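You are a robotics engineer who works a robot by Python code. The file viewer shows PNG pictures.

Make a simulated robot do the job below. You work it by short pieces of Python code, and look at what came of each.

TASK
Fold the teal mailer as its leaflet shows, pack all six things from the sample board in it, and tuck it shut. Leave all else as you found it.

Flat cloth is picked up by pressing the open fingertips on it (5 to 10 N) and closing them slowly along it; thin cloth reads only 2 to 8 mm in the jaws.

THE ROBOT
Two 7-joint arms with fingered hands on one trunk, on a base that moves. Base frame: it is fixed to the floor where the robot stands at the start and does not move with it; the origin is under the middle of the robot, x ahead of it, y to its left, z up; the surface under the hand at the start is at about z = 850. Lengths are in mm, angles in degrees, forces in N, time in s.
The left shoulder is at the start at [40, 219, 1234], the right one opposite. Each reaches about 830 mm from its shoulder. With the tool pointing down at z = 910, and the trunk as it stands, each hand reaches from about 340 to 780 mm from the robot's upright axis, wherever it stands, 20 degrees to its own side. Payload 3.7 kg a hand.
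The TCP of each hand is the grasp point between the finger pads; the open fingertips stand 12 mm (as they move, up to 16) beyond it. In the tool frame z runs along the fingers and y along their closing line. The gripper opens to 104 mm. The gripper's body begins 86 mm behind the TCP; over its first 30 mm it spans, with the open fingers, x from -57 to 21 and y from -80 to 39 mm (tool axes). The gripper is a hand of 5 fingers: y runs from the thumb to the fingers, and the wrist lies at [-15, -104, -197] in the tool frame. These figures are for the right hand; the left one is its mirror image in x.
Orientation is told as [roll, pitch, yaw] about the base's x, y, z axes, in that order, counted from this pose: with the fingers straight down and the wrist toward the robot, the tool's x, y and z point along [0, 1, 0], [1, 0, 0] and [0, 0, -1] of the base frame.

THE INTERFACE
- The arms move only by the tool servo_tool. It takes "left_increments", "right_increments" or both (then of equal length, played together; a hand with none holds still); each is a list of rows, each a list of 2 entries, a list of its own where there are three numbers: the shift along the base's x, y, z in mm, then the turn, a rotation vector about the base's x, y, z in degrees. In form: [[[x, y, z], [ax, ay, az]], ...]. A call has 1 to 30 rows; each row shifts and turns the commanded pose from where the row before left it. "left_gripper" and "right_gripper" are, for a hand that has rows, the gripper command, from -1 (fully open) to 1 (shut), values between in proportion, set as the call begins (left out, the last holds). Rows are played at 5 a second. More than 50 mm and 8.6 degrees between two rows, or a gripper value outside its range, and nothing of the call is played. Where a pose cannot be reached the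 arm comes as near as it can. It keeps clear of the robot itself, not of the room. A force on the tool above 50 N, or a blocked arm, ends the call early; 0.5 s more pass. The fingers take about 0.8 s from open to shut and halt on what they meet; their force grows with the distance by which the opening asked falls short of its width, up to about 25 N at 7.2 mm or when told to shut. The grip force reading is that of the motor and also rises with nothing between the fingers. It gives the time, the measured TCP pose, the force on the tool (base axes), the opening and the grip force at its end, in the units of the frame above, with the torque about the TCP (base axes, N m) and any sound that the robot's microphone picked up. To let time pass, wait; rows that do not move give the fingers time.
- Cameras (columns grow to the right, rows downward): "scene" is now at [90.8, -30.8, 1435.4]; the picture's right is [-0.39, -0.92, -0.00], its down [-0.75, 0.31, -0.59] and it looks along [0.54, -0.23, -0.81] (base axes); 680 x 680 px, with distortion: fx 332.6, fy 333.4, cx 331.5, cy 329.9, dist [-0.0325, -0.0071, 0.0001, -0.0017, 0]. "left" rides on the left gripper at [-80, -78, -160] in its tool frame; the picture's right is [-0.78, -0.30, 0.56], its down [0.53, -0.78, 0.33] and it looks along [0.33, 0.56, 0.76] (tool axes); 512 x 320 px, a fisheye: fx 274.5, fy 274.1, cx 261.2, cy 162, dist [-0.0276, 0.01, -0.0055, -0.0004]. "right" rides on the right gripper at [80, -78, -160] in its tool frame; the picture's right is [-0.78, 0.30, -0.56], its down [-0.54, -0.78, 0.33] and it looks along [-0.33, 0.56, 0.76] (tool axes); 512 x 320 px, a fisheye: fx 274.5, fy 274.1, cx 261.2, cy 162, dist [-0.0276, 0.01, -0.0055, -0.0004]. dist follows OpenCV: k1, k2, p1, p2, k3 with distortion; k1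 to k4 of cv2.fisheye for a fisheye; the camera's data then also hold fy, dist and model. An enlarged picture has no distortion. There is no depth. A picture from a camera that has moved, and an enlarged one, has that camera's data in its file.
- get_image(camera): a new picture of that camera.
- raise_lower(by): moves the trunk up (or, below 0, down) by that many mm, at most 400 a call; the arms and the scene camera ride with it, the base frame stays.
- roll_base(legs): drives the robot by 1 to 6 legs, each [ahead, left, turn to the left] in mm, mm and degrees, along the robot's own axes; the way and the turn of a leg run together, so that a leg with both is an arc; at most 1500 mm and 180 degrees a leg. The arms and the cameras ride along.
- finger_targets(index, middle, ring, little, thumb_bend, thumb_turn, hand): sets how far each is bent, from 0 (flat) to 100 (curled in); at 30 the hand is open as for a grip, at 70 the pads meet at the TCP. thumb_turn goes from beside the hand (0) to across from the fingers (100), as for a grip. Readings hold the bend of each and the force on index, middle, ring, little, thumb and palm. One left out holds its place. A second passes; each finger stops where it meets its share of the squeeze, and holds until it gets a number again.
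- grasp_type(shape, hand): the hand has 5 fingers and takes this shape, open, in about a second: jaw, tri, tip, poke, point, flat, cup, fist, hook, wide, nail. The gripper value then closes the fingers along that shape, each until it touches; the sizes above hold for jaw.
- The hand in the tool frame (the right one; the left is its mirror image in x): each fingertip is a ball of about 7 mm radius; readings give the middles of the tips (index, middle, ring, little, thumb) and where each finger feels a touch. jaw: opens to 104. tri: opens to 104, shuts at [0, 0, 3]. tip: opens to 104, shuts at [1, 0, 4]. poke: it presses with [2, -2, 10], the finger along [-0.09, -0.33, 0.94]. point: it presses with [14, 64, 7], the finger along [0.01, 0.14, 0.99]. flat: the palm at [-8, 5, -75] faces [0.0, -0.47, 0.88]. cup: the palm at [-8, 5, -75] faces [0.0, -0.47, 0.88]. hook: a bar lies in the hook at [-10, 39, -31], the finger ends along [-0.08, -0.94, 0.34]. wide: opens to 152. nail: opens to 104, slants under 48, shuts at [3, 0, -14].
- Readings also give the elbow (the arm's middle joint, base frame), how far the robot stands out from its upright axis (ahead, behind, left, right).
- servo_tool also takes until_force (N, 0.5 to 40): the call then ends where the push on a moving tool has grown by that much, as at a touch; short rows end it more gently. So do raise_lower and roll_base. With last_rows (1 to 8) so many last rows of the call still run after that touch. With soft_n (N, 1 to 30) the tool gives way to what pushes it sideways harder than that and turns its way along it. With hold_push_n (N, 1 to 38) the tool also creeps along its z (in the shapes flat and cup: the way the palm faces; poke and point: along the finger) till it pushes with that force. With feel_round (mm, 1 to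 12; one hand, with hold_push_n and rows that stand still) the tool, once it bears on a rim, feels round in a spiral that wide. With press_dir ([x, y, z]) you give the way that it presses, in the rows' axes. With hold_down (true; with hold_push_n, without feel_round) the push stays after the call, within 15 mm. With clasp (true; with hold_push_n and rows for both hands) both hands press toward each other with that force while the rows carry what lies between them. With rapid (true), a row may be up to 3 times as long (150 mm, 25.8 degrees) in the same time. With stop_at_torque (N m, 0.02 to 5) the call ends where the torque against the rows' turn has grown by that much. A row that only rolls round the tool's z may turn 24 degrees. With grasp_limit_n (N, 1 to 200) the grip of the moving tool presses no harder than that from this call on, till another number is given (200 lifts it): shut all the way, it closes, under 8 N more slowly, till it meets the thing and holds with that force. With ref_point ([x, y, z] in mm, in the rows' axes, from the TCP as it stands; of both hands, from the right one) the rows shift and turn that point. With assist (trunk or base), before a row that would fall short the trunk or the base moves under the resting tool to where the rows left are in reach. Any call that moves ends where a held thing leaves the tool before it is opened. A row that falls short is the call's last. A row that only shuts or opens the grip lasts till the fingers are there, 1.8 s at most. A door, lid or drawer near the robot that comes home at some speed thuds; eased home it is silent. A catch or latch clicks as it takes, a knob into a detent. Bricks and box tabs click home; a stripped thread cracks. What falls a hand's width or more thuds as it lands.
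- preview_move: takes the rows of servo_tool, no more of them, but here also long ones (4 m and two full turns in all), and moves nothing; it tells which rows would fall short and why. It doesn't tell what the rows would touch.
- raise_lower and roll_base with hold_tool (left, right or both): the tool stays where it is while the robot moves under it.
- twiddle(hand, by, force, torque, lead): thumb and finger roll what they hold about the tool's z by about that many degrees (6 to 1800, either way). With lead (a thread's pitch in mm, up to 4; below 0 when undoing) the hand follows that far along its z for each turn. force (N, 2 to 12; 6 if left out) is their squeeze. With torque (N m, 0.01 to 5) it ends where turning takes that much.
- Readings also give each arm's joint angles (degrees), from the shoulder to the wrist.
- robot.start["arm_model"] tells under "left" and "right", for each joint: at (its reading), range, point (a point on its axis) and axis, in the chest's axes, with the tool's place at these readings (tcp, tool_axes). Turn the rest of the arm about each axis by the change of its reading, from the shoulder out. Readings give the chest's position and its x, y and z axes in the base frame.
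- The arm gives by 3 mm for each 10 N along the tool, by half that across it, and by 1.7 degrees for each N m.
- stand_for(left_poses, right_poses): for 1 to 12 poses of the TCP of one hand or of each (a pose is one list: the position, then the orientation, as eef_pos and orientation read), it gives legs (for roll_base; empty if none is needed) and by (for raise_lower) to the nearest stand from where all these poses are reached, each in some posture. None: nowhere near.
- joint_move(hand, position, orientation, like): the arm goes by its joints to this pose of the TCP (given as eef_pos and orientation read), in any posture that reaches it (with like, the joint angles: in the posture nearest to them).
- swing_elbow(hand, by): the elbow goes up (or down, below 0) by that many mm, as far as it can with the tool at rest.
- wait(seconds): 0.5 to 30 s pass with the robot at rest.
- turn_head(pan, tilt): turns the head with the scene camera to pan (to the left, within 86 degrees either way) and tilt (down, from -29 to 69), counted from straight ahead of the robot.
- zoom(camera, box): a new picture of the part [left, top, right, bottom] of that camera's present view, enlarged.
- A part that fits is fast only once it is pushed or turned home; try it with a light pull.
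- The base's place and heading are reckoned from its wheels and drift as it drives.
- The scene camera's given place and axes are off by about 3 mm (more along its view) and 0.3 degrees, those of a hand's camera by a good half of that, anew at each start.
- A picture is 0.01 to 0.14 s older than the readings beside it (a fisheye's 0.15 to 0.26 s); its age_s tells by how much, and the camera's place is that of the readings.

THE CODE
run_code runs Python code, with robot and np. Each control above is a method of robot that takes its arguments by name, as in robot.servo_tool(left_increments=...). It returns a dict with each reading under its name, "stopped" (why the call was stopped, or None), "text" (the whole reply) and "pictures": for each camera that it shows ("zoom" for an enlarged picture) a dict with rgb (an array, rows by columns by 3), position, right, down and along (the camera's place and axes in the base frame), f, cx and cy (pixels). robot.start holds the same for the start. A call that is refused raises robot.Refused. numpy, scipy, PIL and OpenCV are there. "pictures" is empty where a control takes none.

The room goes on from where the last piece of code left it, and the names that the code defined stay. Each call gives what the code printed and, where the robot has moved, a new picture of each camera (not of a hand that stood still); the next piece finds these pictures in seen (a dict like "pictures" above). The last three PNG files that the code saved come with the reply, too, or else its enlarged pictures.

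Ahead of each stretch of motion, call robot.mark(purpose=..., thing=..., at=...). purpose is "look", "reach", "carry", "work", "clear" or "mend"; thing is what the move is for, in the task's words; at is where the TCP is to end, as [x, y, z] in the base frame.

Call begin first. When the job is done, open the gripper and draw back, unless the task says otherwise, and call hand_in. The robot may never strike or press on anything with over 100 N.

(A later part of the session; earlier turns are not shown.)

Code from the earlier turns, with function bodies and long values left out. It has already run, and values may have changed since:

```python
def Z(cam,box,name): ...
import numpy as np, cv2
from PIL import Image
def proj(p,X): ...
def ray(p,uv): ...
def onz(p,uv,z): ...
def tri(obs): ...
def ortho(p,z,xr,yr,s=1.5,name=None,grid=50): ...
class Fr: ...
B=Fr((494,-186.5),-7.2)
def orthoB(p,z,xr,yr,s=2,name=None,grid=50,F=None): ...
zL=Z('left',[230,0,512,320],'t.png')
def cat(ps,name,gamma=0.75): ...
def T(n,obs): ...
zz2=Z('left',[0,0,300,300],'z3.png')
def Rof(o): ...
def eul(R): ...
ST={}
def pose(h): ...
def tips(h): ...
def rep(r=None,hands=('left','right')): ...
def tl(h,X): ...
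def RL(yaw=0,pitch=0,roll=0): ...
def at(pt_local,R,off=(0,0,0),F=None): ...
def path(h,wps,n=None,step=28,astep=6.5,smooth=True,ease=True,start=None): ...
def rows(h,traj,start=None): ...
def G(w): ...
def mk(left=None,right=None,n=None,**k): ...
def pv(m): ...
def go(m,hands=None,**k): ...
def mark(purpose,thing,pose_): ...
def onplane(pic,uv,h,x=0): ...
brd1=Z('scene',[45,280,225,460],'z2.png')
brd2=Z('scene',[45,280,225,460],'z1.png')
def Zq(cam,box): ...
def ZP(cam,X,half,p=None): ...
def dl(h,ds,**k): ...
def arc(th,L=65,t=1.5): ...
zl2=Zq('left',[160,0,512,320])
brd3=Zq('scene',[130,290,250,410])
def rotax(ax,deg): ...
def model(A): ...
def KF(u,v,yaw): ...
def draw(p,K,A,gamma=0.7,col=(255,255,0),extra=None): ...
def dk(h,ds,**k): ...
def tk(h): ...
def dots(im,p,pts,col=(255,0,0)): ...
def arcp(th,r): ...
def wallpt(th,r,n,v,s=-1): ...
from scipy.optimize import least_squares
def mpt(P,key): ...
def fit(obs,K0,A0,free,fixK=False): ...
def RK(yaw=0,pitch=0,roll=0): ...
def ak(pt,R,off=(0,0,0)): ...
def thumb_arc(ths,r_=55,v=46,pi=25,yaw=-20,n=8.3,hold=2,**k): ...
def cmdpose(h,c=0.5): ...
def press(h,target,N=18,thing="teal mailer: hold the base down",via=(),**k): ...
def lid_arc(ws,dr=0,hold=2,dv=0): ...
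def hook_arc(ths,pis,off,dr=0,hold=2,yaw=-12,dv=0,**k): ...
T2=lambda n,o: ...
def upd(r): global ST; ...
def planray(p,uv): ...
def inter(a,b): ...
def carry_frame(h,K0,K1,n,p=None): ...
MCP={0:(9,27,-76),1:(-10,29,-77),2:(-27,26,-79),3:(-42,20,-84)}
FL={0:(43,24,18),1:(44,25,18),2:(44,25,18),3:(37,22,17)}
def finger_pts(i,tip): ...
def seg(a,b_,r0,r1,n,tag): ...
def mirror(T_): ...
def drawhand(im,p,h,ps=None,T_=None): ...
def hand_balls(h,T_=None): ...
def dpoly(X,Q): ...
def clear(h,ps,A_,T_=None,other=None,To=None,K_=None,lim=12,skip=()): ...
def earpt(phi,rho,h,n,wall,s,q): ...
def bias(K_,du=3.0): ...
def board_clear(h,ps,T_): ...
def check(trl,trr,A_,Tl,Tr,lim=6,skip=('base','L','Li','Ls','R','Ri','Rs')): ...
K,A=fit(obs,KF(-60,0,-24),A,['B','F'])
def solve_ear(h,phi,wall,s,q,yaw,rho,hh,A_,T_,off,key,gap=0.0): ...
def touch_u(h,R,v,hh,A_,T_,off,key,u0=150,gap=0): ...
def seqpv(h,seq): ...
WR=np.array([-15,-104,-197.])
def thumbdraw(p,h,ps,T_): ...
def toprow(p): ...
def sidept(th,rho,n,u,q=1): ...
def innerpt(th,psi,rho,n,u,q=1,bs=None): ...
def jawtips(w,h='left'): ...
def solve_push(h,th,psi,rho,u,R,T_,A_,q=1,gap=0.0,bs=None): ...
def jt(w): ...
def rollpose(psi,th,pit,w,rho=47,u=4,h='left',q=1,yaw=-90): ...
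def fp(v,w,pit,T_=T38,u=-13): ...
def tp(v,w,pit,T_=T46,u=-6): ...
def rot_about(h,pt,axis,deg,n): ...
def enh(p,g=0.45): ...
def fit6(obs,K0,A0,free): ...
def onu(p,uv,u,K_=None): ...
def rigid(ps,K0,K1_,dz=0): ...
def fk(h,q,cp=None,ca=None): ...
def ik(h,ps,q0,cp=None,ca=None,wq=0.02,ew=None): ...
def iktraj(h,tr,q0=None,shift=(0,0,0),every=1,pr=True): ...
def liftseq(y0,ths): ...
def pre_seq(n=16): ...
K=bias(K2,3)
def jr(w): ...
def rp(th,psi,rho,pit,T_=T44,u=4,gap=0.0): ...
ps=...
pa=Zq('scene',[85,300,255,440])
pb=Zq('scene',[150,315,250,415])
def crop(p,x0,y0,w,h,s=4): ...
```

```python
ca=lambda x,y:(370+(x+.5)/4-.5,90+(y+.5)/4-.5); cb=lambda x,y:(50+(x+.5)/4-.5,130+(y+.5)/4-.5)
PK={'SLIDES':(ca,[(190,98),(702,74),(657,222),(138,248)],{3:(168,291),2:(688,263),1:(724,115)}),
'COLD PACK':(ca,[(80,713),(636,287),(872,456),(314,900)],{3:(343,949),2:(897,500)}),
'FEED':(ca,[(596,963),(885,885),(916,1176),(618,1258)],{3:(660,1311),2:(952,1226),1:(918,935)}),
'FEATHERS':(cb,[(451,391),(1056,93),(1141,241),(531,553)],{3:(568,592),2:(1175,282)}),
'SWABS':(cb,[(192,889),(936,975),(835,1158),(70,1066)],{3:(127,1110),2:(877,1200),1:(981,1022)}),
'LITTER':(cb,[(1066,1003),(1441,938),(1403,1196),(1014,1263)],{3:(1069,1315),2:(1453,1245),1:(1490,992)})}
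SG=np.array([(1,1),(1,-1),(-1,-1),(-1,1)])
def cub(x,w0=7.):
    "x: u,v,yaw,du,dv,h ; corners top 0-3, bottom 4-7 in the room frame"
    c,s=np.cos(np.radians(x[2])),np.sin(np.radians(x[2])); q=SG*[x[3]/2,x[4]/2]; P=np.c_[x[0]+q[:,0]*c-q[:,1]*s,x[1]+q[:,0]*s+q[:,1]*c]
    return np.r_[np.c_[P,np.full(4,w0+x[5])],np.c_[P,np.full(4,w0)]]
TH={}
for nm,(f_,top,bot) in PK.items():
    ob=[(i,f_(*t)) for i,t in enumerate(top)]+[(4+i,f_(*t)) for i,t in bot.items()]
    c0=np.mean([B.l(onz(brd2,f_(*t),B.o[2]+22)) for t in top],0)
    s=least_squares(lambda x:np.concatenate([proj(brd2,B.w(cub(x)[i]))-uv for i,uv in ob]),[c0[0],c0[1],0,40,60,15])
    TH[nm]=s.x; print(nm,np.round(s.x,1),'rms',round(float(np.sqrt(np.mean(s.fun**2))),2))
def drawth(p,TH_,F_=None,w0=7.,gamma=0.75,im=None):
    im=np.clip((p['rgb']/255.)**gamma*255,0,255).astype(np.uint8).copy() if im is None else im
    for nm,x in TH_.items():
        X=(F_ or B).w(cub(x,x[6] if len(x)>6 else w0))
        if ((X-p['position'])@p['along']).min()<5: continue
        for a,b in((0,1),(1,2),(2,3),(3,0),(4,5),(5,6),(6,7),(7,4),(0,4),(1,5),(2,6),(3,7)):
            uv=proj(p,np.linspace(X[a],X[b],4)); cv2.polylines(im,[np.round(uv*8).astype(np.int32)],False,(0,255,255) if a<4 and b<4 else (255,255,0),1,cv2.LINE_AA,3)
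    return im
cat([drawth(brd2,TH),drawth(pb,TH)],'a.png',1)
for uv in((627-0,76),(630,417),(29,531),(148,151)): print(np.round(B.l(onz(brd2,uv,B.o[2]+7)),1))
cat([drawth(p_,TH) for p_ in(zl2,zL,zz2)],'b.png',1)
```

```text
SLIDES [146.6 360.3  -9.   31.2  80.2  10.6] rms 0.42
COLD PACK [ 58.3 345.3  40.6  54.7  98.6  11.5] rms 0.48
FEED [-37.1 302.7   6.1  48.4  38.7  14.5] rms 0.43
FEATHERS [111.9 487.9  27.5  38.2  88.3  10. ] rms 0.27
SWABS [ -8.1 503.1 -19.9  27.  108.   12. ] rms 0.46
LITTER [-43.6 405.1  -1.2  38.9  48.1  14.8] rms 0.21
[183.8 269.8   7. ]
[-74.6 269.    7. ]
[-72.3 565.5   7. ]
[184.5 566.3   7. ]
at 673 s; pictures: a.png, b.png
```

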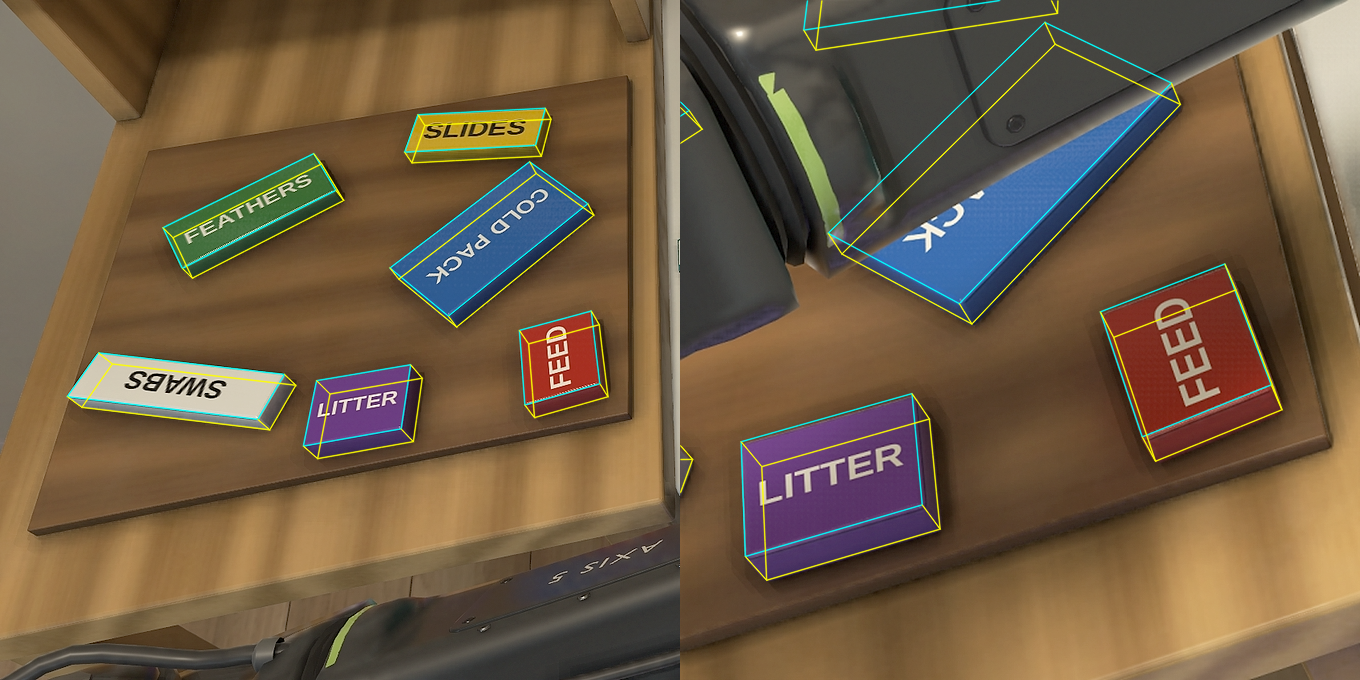

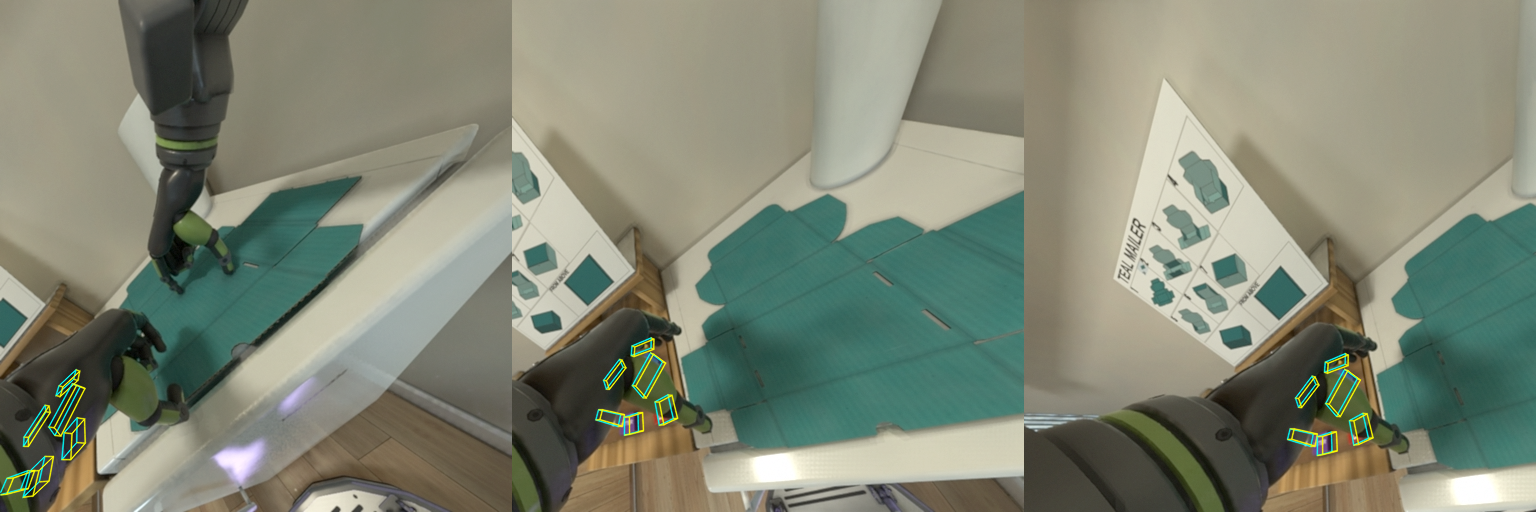

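```python
TH0={k:v.copy() for k,v in TH.items()}
pc_=cmdpose('right'); pR=K.l(pose('right')[0]); print(np.round(pR,1),np.round(K.l(pc_[0]),1),MCP,FL)
wl=[ak((pR[0],pR[1],pR[2]+3),pose('right')[1]),ak((pR[0],-108,88),RK(90,-6)),ak((10,-185,112),RK(90,2)),ak((60,-222,122),RK(90,6)),ak((108,-206,124),RK(90,6))]
tr=[wl[0],wl[0]]+path('right',wl[1:],start=wl[0])
check(None,tr,A,None,jr(34),lim=10,skip=('base',)); iktraj('right',tr,every=3)
rw=rows('right',tr,start=pc_)
mark("reach","right dust flap",wl[-1])
r=go({'right_increments':rw},right_gripper=G(34)); tk('right')
r=robot.grasp_type(shape='point',hand='right'); rep(r,['right']); tk('right'); print(ST['right_fingertips'],ST['right_bend'])
pw=Zq('scene',[270,190,470,390]); pr=robot.get_image(camera='right')['pictures']['right']
cat([pw,cv2.resize(drawhand(draw(pr,K,A),pr,'right'),None,fx=2,fy=2)],'a.png',0.9)
```

```text
[  -7.8 -104.4   40.9] [  -6.9 -103.6   26.9] {0: (9, 27, -76), 1: (-10, 29, -77), 2: (-27, 26, -79), 3: (-42, 20, -84)} {0: (43, 24, 18), 1: (44, 25, 18), 2: (44, 25, 18), 3: (37, 22, 17)}
0 R [  -8. -104.   44.] {'Ri': ('middle3', 10)}
1 R [  -8. -104.   44.] {'Ri': ('middle3', 10)}
2 R [  -8. -105.   61.] {'Ri': ('middle3', 10)}
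3 R [  -8. -106.   77.] {'Rs': ('middle3', 9), 'Ri': ('middle3', 9)}
8 R [  24. -199.  116.] {'DR': ('little1', 8)}
13 R [ 108. -206.  124.] {'WALL': ('wrist', 29)}
0 q [  97.   41. -127.   87.  -66.   39.  143.] err 0.0 elbow [-329. -202.  409.]
3 q [  99.   46. -123.   89.  -62.   41.  138.] err 0.0 elbow [-353. -220.  414.]
6 q [  98.   58. -118.   92.  -55.   44.  125.] err 0.0 elbow [-408. -253.  405.]
9 q [  93.   63. -110.   77.  -42.   55.  105.] err 0.0 elbow [-430. -262.  390.]
12 q [  90.   54. -107.   59.  -36.   62.   98.] err 0.0 elbow [-388. -243.  381.]
13 q [  89.   51. -107.   53.  -35.   64.   97.] err 0.0 elbow [-369. -233.  378.]
t 676.6 stopped: None {}
  >> ["right joints allow a turn about the tool's z of: [50.0, -30.0]", 'stops so far: 1']
right tcp [ -43.6 -188.3  120.8] rpy [ 0.8 -5.  58.5] F [-0.6 -0.4  0.5] w 33.1 ff [0.0, 0.0, 0.0, 0.0, 0.1, 0.0] elbow [-374. -238.  378.] q [  89.   52. -106.   56.  -38.   64.   98.]
right K index [  99.2 -187.   118.7] thumb [ 105.5 -235.9  115.9] F [-0.3 -0.6  0.5]
t 678.2 stopped: None {}
  >> ['stops so far: 1']
right tcp [ -43.9 -188.3  120.7] rpy [ 0.7 -4.9 58.4] F [ 0.2  0.2 -0.2] w 0.1 ff [0.1, 0.0, 0.1, 0.1, 0.0, 0.1] elbow [-374. -238.  378.] q [  90.   52. -106.   56.  -38.   64.   98.]
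right K index [  90.1 -146.5  128.2] thumb [  86.1 -180.7  151.6] F [ 0.   0.3 -0.2]
[[14.4, 64.8, -1.8], [-10.5, -7.9, -52.9], [-24.8, -10.7, -55.6], [-37.3, -10.0, -61.5], [19.0, 32.7, -28.0]] [27.0, 97.0, 96.0, 96.0, 98.0, 59.0]
at 678 s; pictures: scene, right, a.png
```

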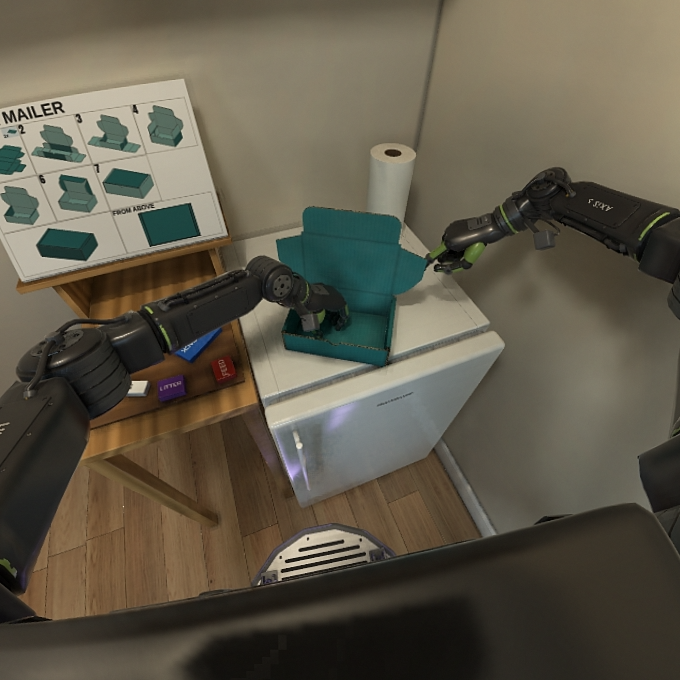

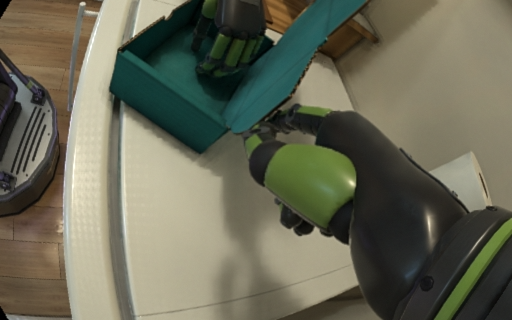

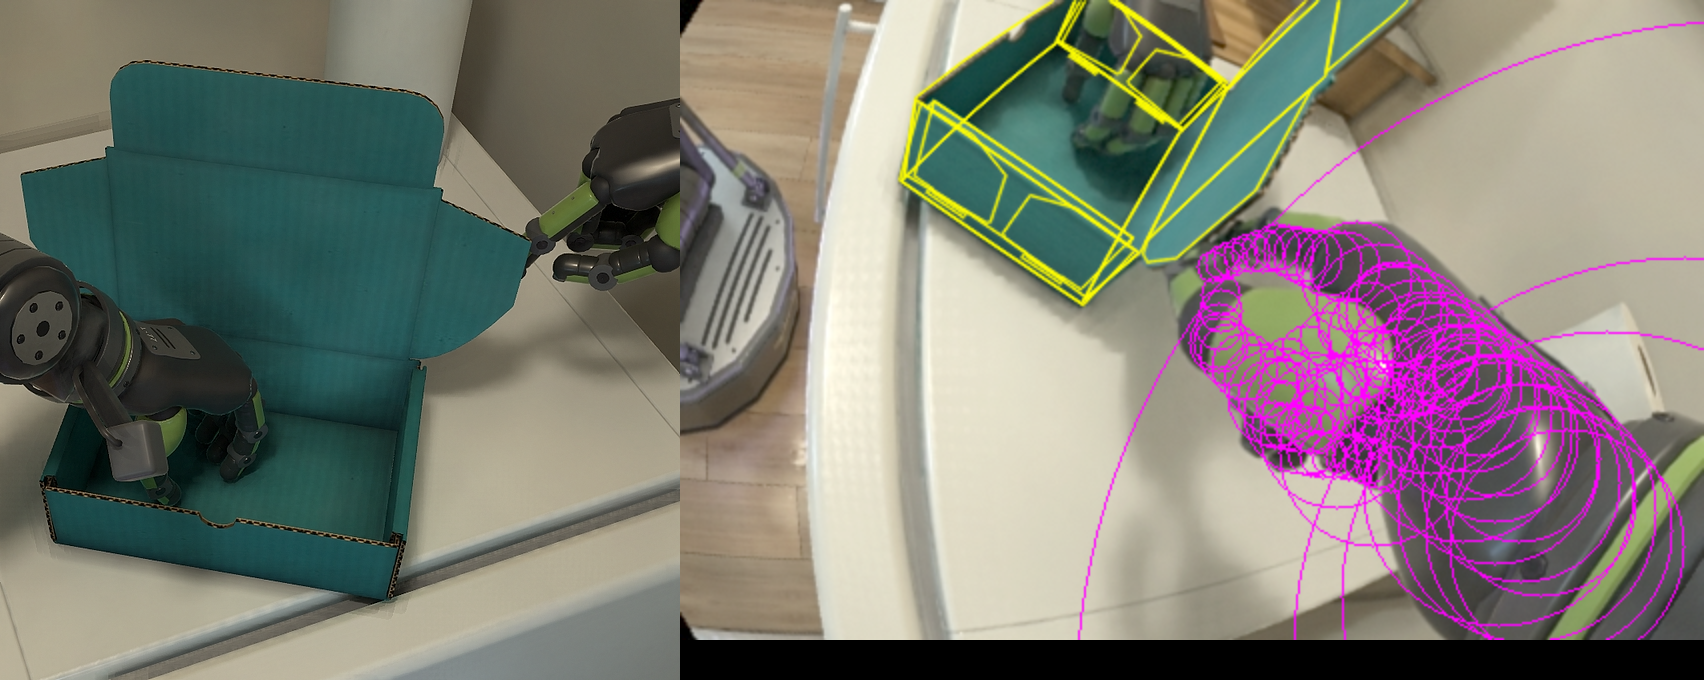

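```python
obs=[(pw,(43,487),('F',2)),(pw,(398,546),('F',1)),(pw,(442,189),('lid',1)),(pw,(107,148),('lid',2)),(pw,(531,239),('DR',4)),(pw,(22,175),('DL',4)),(pw,(512,305),('DR',3)),(pw,(421,364),('B',1)),(pw,(388,597),('F',0)),(pw,(53,540),('F',3))]
K1,A1=fit(obs,bias(K,-3),A,['F','B','lid'])
K=bias(K1,3); A=dict(A1)
pz=Zq('right',[150,0,350,170]); cat([draw(pw,K1,A),draw(pz,K,A)],'a.png',1)
print(np.round(model(A)['DR'],1))
```

```text
K [-25.4  44.2 -32.5] {'F': 84.5, 'B': 88.7, 'lid': -0.4} res [0.5 0.1 0.9 2.5 2.2 3.4 2.4 0.3 1.7 2.6]
[[  70.2  -97.    69.6]
 [  70.4 -112.    74.6]
 [  70.8 -129.    89.6]
 [  72.  -153.   126.6]
 [  73.4 -153.   174.5]
 [  74.   -97.   194.5]]
at 678 s; pictures: a.png
```

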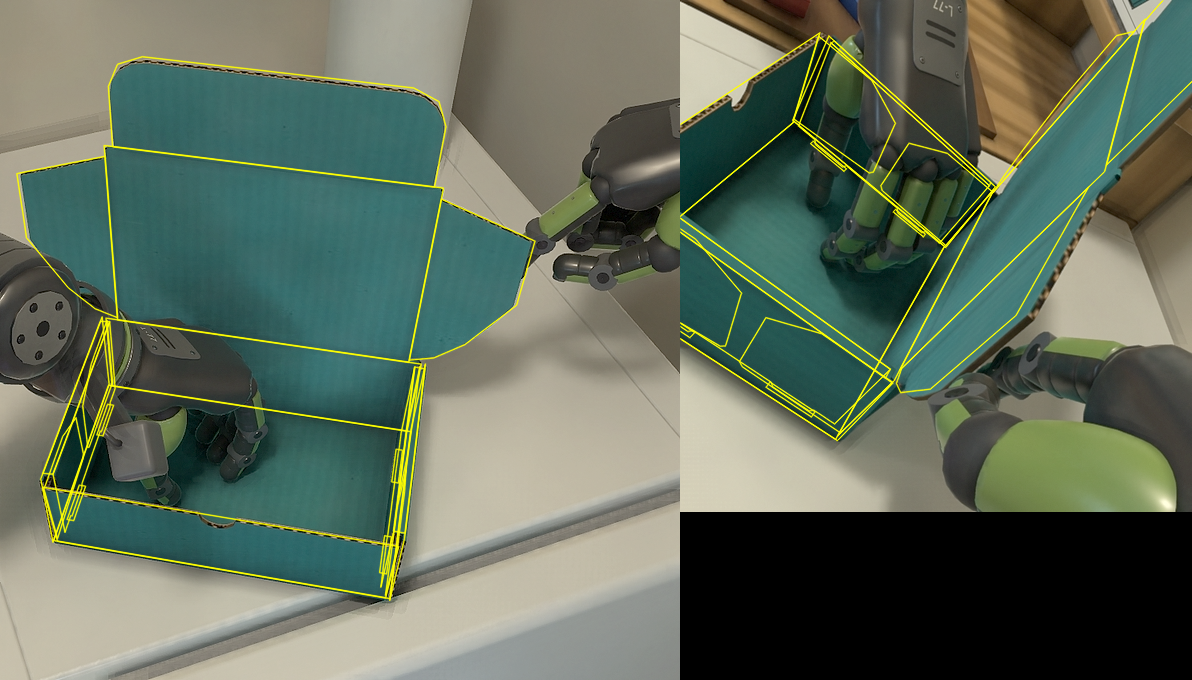

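```python
TP=np.array(ST['right_fingertips']); IP_=np.array([14.4,64.8,-1.8])
def flappt(e,b,w,q,n=8.5,uc=73.5):
    e=np.radians(e); return np.array([uc+0.025*(w-66)-b*np.sin(e)+n*np.cos(e), q*(97+b*np.cos(e)+n*np.sin(e)), w])
def fR(e,b=41,w=111,n=8.5): return ak(flappt(e,b,w,-1,n),RK(np.interp(e,[0,45,90,150],[90,88,74,45]),np.interp(e,[0,90,150],[5,8,10])),IP_)
for e in(0,45,90,120,150):
    print(e,np.round(flappt(e,41,111,-1)),clear('right',fR(e),dict(A,DR=e),TP,lim=12,skip=('base',)))
iktraj('right',[fR(e) for e in range(0,151,15)],every=2)
mark("work","fold the right dust flap in",fR(150))
tr=path('right',[fR(0,n=14)],n=3)+[fR(e) for e in(0,8,18,28,39,50,61,72,80)]
r=go({'right_increments':rows('right',tr)}); tk('right'); print(ST.get('right_touch'))
pw=Zq('scene',[270,190,470,390]); pz=Zq('right',[150,0,350,170]); Ae=dict(A,DR=80)
cat([draw(pw,K1,Ae),draw(pz,K,Ae)],'a.png',1)
```

```text
0 [  83. -138.  111.] {'DR': ('index3', 3)}
45 [  52. -132.  111.] {'DR': ('index3', 2)}
90 [  34. -106.  111.] {'DR': ('index3', 0)}
120 [ 35. -84. 111.] {'DR': ('index3', -1)}
150 [ 47. -66. 111.] {'DR': ('index3', -3)}
0 q [  88.   53. -107.   59.  -38.   60.   99.] err 0.0 elbow [-379. -243.  372.]
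2 q [  88.   58. -108.   69.  -39.   55.  102.] err 0.0 elbow [-404. -256.  376.]
4 q [  90.   63. -110.   81.  -43.   45.  111.] err 0.0 elbow [-428. -266.  381.]
6 q [  95.   66. -117.   93.  -52.   31.  129.] err 0.0 elbow [-443. -271.  391.]
8 q [ 116.   58. -147.  104.  -76.    8.  172.] err 2.9 elbow [-419. -256.  449.]
10 q [ 113.   54. -147.  102.  -64.    3.  172.] err 36.7 elbow [-400. -247.  449.]
t 681.1 stopped: None {}
  >> ["right joints allow a turn about the tool's z of: [10.0, -320.0]", 'stops so far: 1']
right tcp [ -87.3 -127.    98.8] rpy [-0.2 -7.7 44.6] F [-1.  -1.9 -1. ] w 0.1 ff [2.6, 0.0, 0.0, 0.0, 0.0, 0.1] elbow [-440. -270.  392.] q [  95.   65. -116.   91.  -49.   34.  123.]
right K index [  36.9 -114.8  107.5] thumb [  25.8 -148.3  130.3] F [ 0.2 -2.2 -1. ]
[[19.4, 67.5, 5.5], None, None, None, None]
at 681 s; pictures: scene, right, a.png
```

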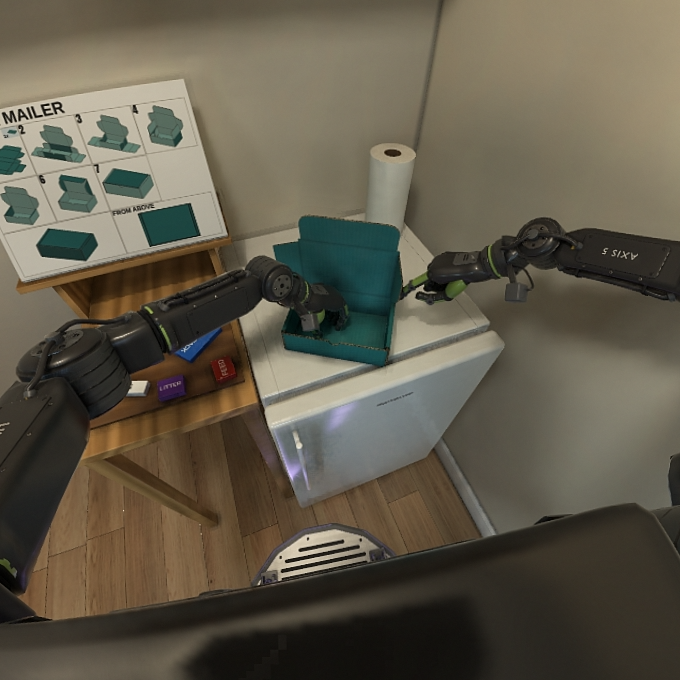

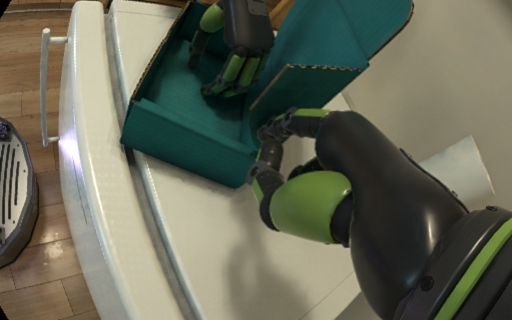

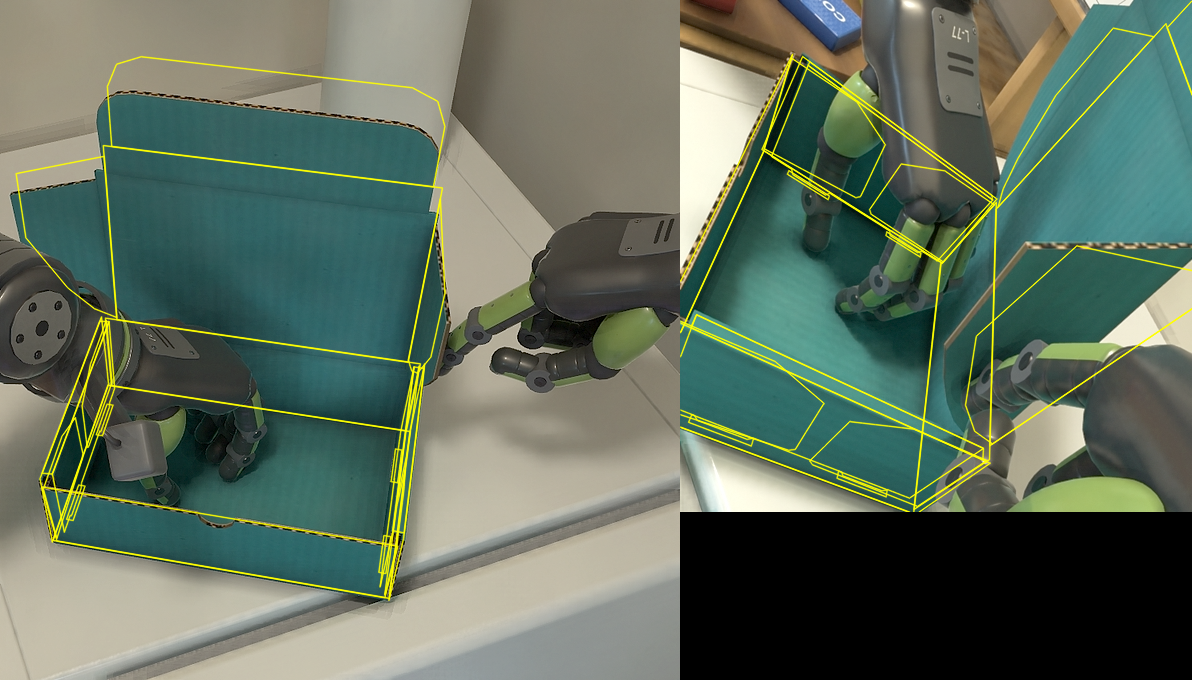

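```python
def fR2(e,yw,pt,rl,b=41,w=111,n=8.5):
    s=np.clip((e-80)/70,0,1); return ak(flappt(e,b,w,-1,n),RK(77+(yw-77)*s,7.5+(pt-7.5)*s,rl*s),IP_)
for yw,pt,rl in((68,8,10),(68,8,-10),(62,8,0),(60,18,0),(70,18,-12),(55,-5,0),(75,15,-20)):
    tr=[fR2(e,yw,pt,rl) for e in range(90,151,10)]
    q=np.array(ST['right_joint angles'],float); emax=0
    for p_ in tr: q,e_,el=ik('right',p_,q); emax=max(emax,e_)
    print((yw,pt,rl),'wrist',np.round(K.l(tr[-1][0]+tr[-1][1]@WR)),np.round(q),round(emax,1),clear('right',tr[-1],dict(A,DR=150),TP,lim=14,skip=('base',)))
```

```text
(68, 8, 10) wrist [  33. -268.  273.] [  93.   58. -116.   86.  -43.   32.  133.] 0.0 {'lid': ('index1', 13), 'DR': ('index3', -3)}
(68, 8, -10) wrist [ -31. -244.  283.] [ 115.   52. -147.  102.  -84.    6.  172.] 4.6 {'DR': ('index3', -3)}
(62, 8, 0) wrist [ -19. -251.  281.] [ 111.   55. -141.  100.  -69.   11.  165.] 0.0 {'DR': ('index3', -3)}
(60, 18, 0) wrist [ -38. -272.  244.] [ 105.   60. -138.  102.  -54.   -1.  145.] 0.0 {'DR': ('index3', -3)}
(70, 18, -12) wrist [ -40. -270.  246.] [ 108.   58. -142.  103.  -58.   -5.  138.] 0.0 {'DR': ('index3', -3)}
(55, -5, 0) wrist [ -16. -206.  320.] [ 119.   45. -147.   96.  -61.   23.  172.] 12.6 {'lid': ('ring1', 11), 'DR': ('index3', -3)}
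(75, 15, -20) wrist [ -46. -261.  254.] [ 112.   56. -147.  105.  -35.   -8.  110.] 0.2 {'DR': ('index3', -3)}
at 681 s; pictures: none, as the robot has not moved
```

```python
tr=[fR2(e,68,10,4,b=39) for e in(88,99,111,123,134,144,151,154)]
r=go({'right_increments':rows('right',tr)}); tk('right'); print(ST.get('right_touch'))
pw=Zq('scene',[270,190,470,390]); Ae=dict(A,DR=154)
tb=[fR2(e,68,10,4,b=39) for e in(146,132,116,100,86)]+[fR2(80,68,10,4,b=41,n=13)]
r=go({'right_increments':rows('right',tb)}); tk('right')
pw2=Zq('scene',[270,190,470,390]); pz=Zq('right',[150,0,350,170])
cat([draw(pw,K1,Ae),draw(pw2,K1,dict(A,DR=90)),draw(pz,K,dict(A,DR=90))],'a.png',1)
```

```text
t 683.6 stopped: None {}
  >> ["right joints allow a turn about the tool's z of: [10.0, -330.0]", 'stops so far: 1']
right tcp [-59.7 -86.5  97.8] rpy [  4.  -10.1  36. ] F [-2.3  0.3  1. ] w 0.1 ff [1.8, 0.0, 0.0, 0.0, 0.1, 0.0] elbow [-412. -258.  395.] q [  96.   60. -119.   92.  -50.   25.  136.]
right K index [ 47.8 -65.3 111. ] thumb [  33.2 -100.2  131.6] F [-2.1 -0.9  1. ]
[[11.0, 72.0, 3.9], None, None, None, None]
t 685.3 stopped: None {}
  >> ["right joints allow a turn about the tool's z of: [10.0, -320.0]", 'stops so far: 1']
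right tcp [ -90.6 -130.7  102.7] rpy [-0.  -7.9 44.2] F [ 0.5 -0.7 -0.2] w 0.1 ff [0.0, 0.0, 0.0, 0.1, 0.0, 0.0] elbow [-442. -274.  389.] q [  95.   66. -116.   90.  -49.   35.  123.]
right K index [  36.8 -119.1  111.4] thumb [  25.2 -153.2  134.4] F [ 0.8 -0.4 -0.2]
at 685 s; pictures: scene, right, a.png
```

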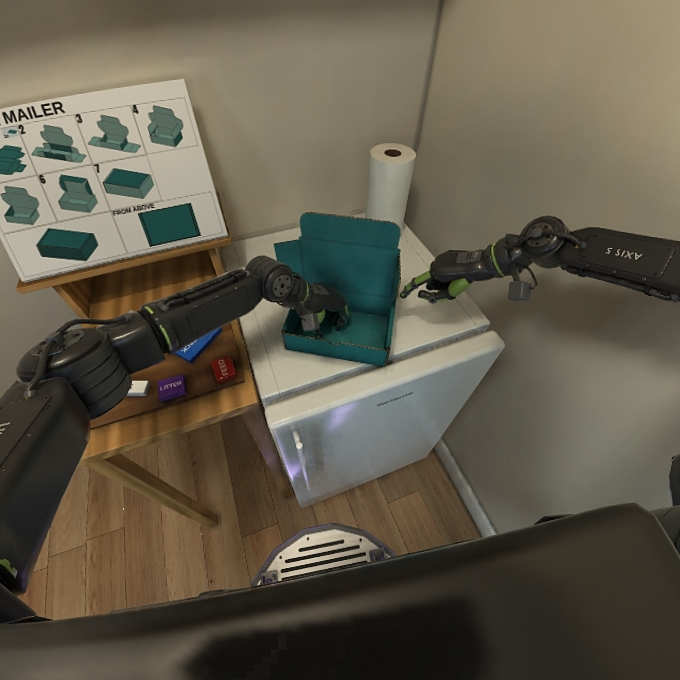

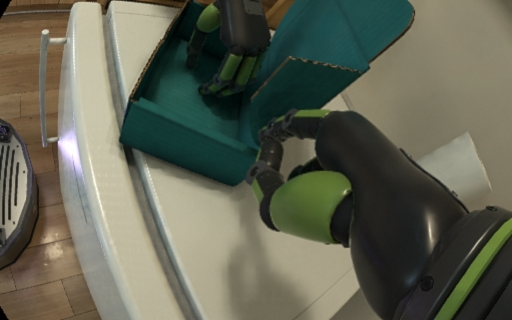

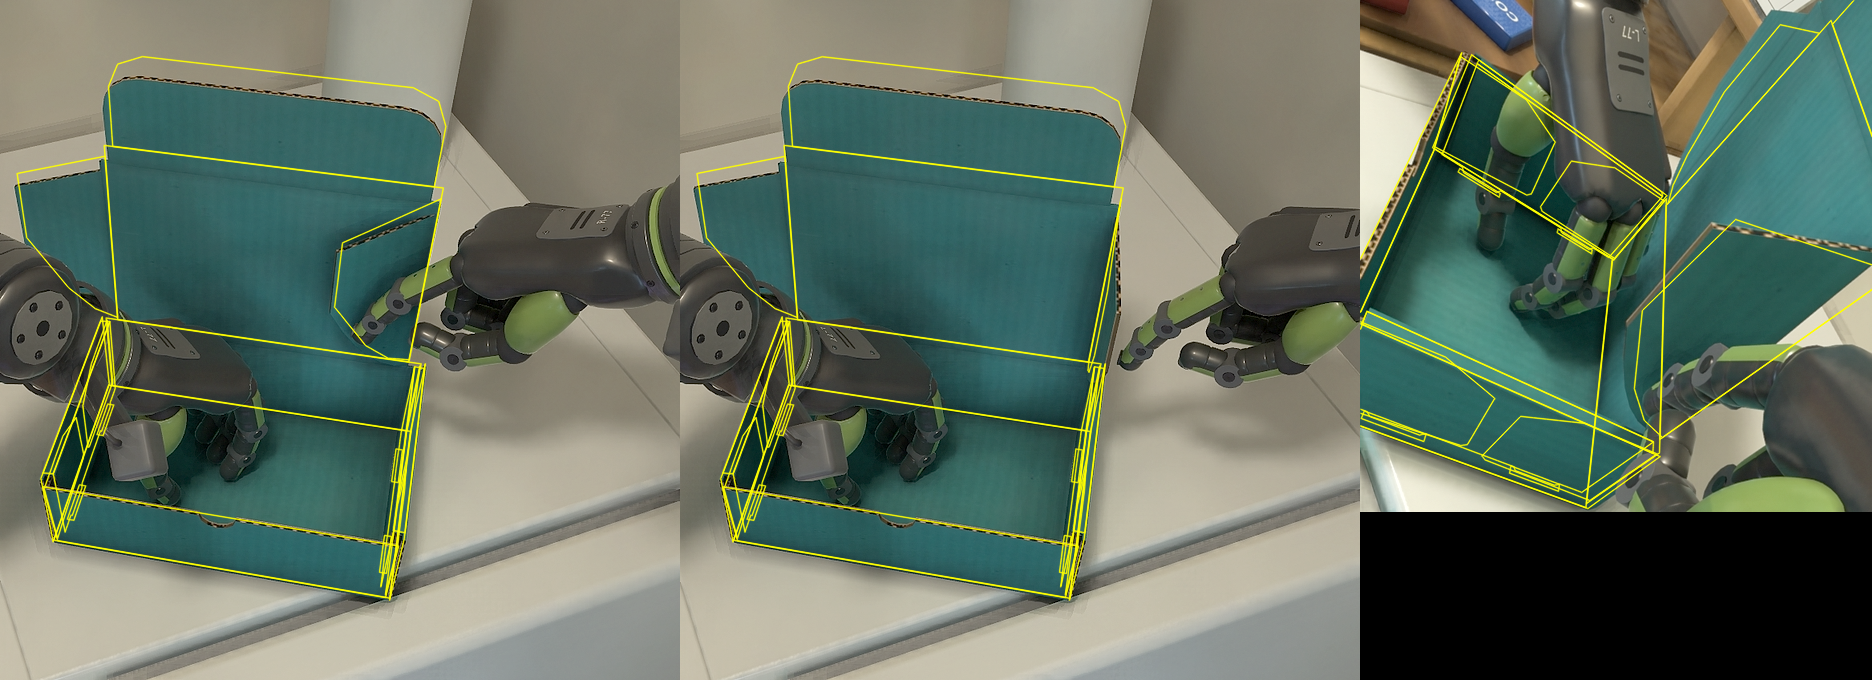

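```python
pq=Zq('scene',[360,240,430,345]); 
pz2=Zq('right',[235,40,375,180])
cat([crop(pq,0,0,680,680,1),cv2.resize(pz2['rgb'],None,fx=1.328125,fy=1.328125)],'a.png',1)
```

```text
at 685 s; pictures: a.png
```

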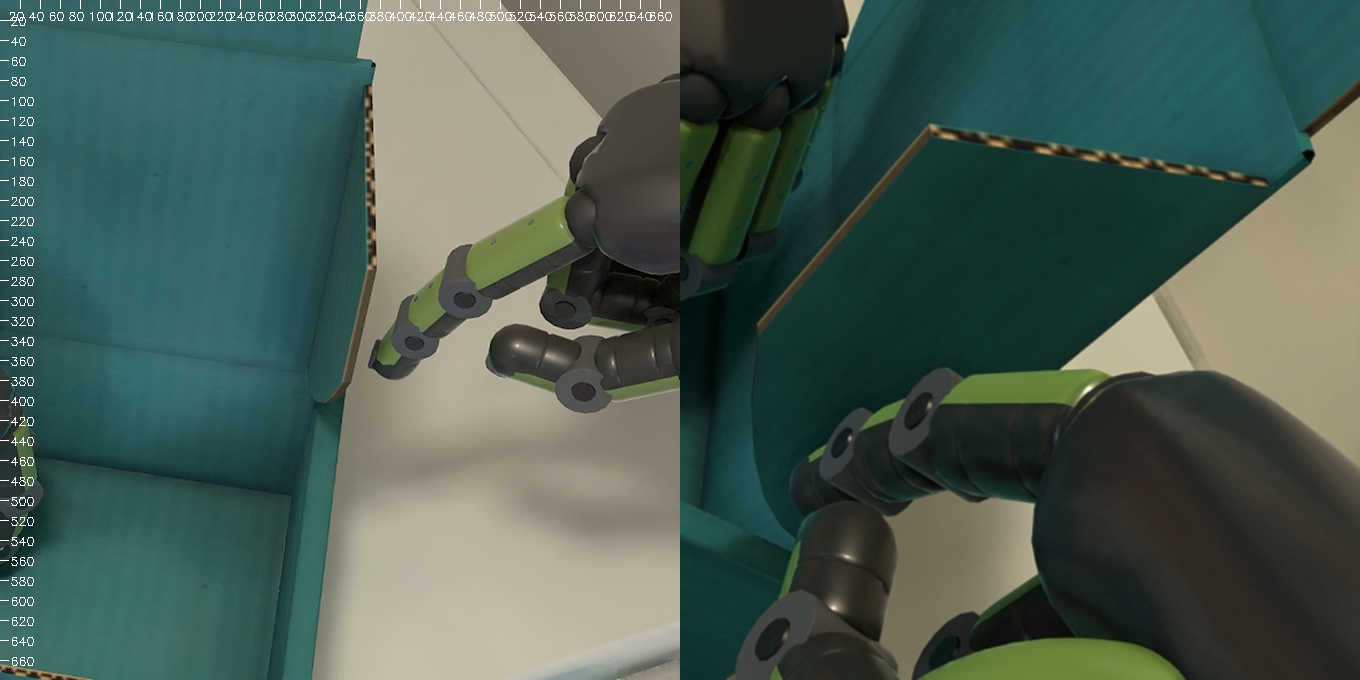

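```python
f2=lambda x,y:((x-680)/1.328125,y/1.328125)
P=[]
for a_,b_ in(((373,267),f2(932,130)),((347,383),f2(759,331)),((368,86),f2(1268,184)),((374,65),f2(1308,152))):
    X,e_=tri([(pq,a_),(pz2,b_)]); P.append(K.l(X)); print(np.round(K.l(X),1),np.round(e_,1))
d=P[0]-P[2]; print('e',np.degrees(np.arctan2(-d[0],-d[1])))
obs=[(pq,(373,267),('DR',4)),(pq,(347,383),('DR',3)),(pq,(368,86),('DR',5)),(pq,(374,65),('lid',1)),(pw2,(98,163),('lid',2)),(pw2,(43,487),('F',2)),(pw2,(398,546),('F',1)),(pw2,(421,364),('B',1))]
K2,A2=fit(obs,K1,dict(A,DR=85),['B','lid','DR'])
```

```text
[   7.5 -105.5  172.5] [2.7 2.7]
[  10.  -105.1  122.9] [3. 3.]
[ 59.9 -97.5 193.9] [3.4 3.4]
[ 59.5 -98.  201.5] [3.2 3.2]
e 81.31846457380291
K [-25.6  44.3 -32.3] {'B': 89.5, 'lid': 4.8, 'DR': 81.7} res [2.1 0.1 1.8 1.1 1.1 0.3 0.3 0.5]
at 685 s; pictures: none, as the robot has not moved
```

```python
Image.fromarray(crop(pw,300,170,180,210,5)).save('a.png')
obs=[(pw,(342,248),('DR',4)),(pw,(340,310),('DR',3)),(pw,(436,202),('lid',1)),(pw,(100,161),('lid',2)),(pw,(43,487),('F',2)),(pw,(398,546),('F',1)),(pw,(421,364),('B',1))]
K3,A3=fit(obs,K2,dict(A2,DR=150),['B','lid','DR'])
```

```text
K [-26.3  43.6 -32.4] {'B': 88.0, 'lid': 5.4, 'DR': 158.0} res [2.5 4.4 3.7 1.9 0.5 1.1 0.9]
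at 685 s; pictures: a.png
```

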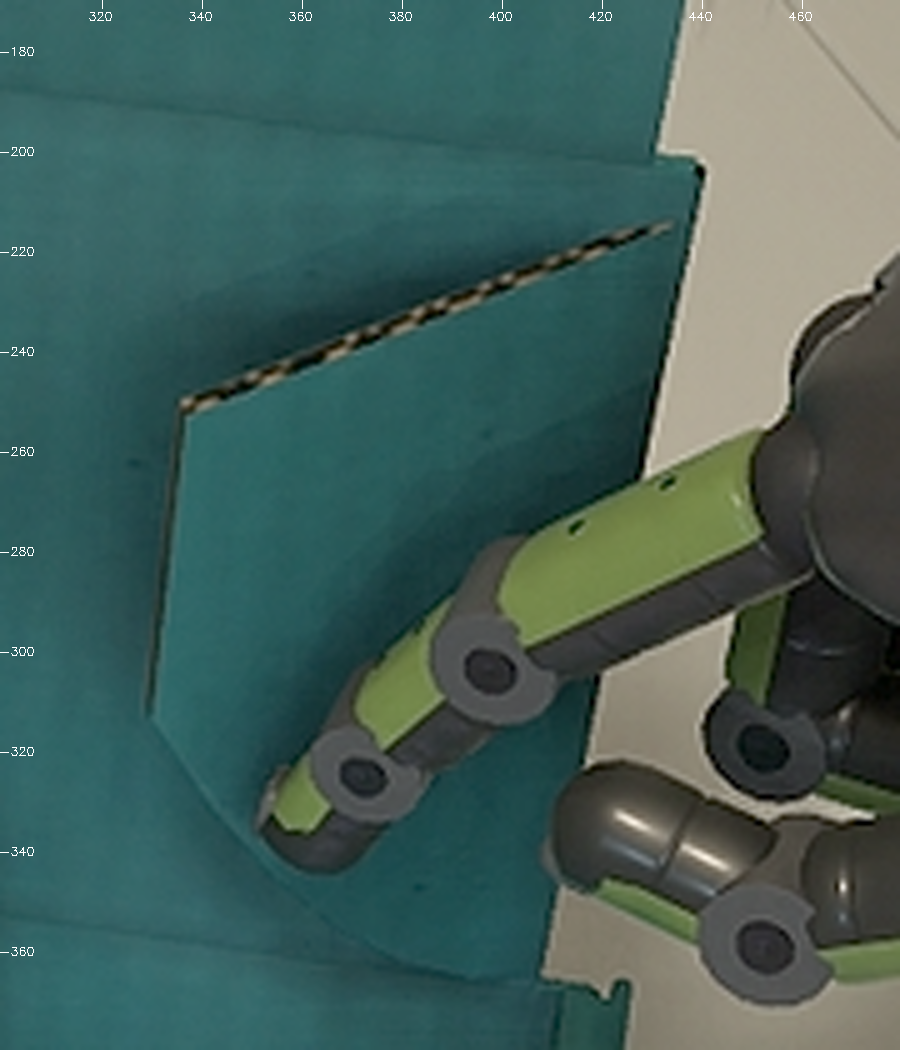

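```python
K=bias(K2,3); K1=K2; A.update(B=89,lid=4.5,DR=81.7)
def flappt(e,b,w,q,n=8.5,uc=70.5,lean=-0.05):
    e=np.radians(e); return np.array([uc+lean*(w-66)-b*np.sin(e)+n*np.cos(e), q*(97+b*np.cos(e)+n*np.sin(e)), w])
def fR3(e,yw,pt,rl,b=37,w=112,n=8.5):
    s=np.clip((e-80)/93,0,1); return ak(flappt(e,b,w,-1,n),RK(77+(yw-77)*s,7.5+(pt-7.5)*s,rl*s),IP_)
print(flappt(174,37,112,-1))
for yw,pt,rl in((62,8,0),(64,10,-2),(66,14,-4),(60,12,2),(56,8,6)):
    tr=[fR3(e,yw,pt,rl) for e in range(84,175,10)]
    q=np.array(ST['right_joint angles'],float); emax=0
    for p_ in tr: q,e_,el=ik('right',p_,q); emax=max(emax,e_)
    print((yw,pt,rl),np.round(q),round(emax,1),clear('right',tr[-1],dict(A,DR=174,lid=2),TP,lim=14,skip=('base','DR')))
```

```text
[ 55.87901075 -61.09118181 112.        ]
(62, 8, 0) [ 108.   55. -136.   97.  -68.   14.  163.] 0.0 {'lid': ('index3', 5)}
(64, 10, -2) [ 107.   56. -136.   98.  -67.   12.  159.] 0.0 {'lid': ('index3', 5)}
(66, 14, -4) [ 103.   59. -132.   98.  -63.    8.  148.] 0.0 {'lid': ('index3', 5)}
(60, 12, 2) [ 106.   57. -136.   98.  -63.    9.  158.] 0.0 {'lid': ('index3', 5)}
(56, 8, 6) [ 109.   55. -138.   98.  -64.   13.  167.] 0.0 {'lid': ('index2', 4)}
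at 685 s; pictures: none, as the robot has not moved
```

```python
o_=(66,14,-4)
tr=[fR3(e,*o_) for e in(86,102,119,136,151,163,170,174)]
r=go({'right_increments':rows('right',tr)}); tk('right')
pw=Zq('scene',[330,230,440,340])
tb=[fR3(e,*o_) for e in(165,150,132,114,98)]+[fR3(86,*o_,b=38,n=13)]
r=go({'right_increments':rows('right',tb)}); tk('right')
pq=Zq('scene',[360,240,430,345]); pz2=Zq('right',[235,40,375,180])
cat([pw,pq,cv2.resize(pz2['rgb'],None,fx=1.328125,fy=1.328125)],'a.png',0.8)
```

```text
t 687.2 stopped: None {}
  >> ["right joints allow a turn about the tool's z of: [0.0, -350.0]", 'stops so far: 1']
right tcp [-52.1 -84.4  95.8] rpy [ -3.8 -13.7  33.8] F [-1.5  0.6 -0.8] w 0.1 ff [1.8, 0.0, 0.1, 0.0, 0.0, 0.0] elbow [-412. -259.  415.] q [ 103.   59. -132.   98.  -66.    9.  151.]
right K index [ 55.7 -61.5 109.8] thumb [ 35.5 -94.1 128.8] F [-1.6 -0.3 -0.8]
t 688.8 stopped: None {}
  >> ["right joints allow a turn about the tool's z of: [10.0, -320.0]", 'stops so far: 1']
right tcp [ -90.5 -123.2  100.8] rpy [-0.3 -7.9 43.9] F [-0.3 -0.  -0.6] w 95.9 ff [0.0, 0.1, 0.0, 0.0, 0.1, 0.1] elbow [-448. -271.  390.] q [  94.   66. -115.   92.  -51.   34.  125.]
right K index [  32.5 -113.6  110.3] thumb [  21.2 -146.7  132.4] F [-0.2 -0.2 -0.6]
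at 689 s; pictures: scene, right
```

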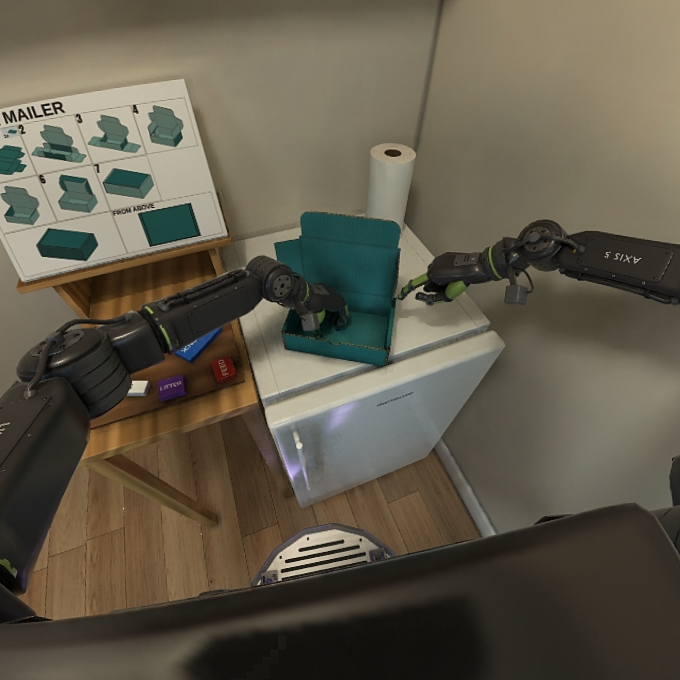

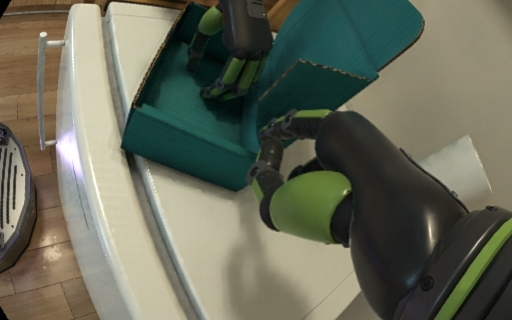

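```python
cat([pw,pq,cv2.resize(pz2['rgb'],None,fx=1.328125,fy=1.328125)],'b.png',0.8)
```

```text
at 689 s; pictures: none, as the robot has not moved
```

```python
cat([pw],'b.png',0.8); cat([pq,cv2.resize(pz2['rgb'],None,fx=1.328125,fy=1.328125)],'a.png',0.8)
```

```text
at 689 s; pictures: b.png, a.png
```

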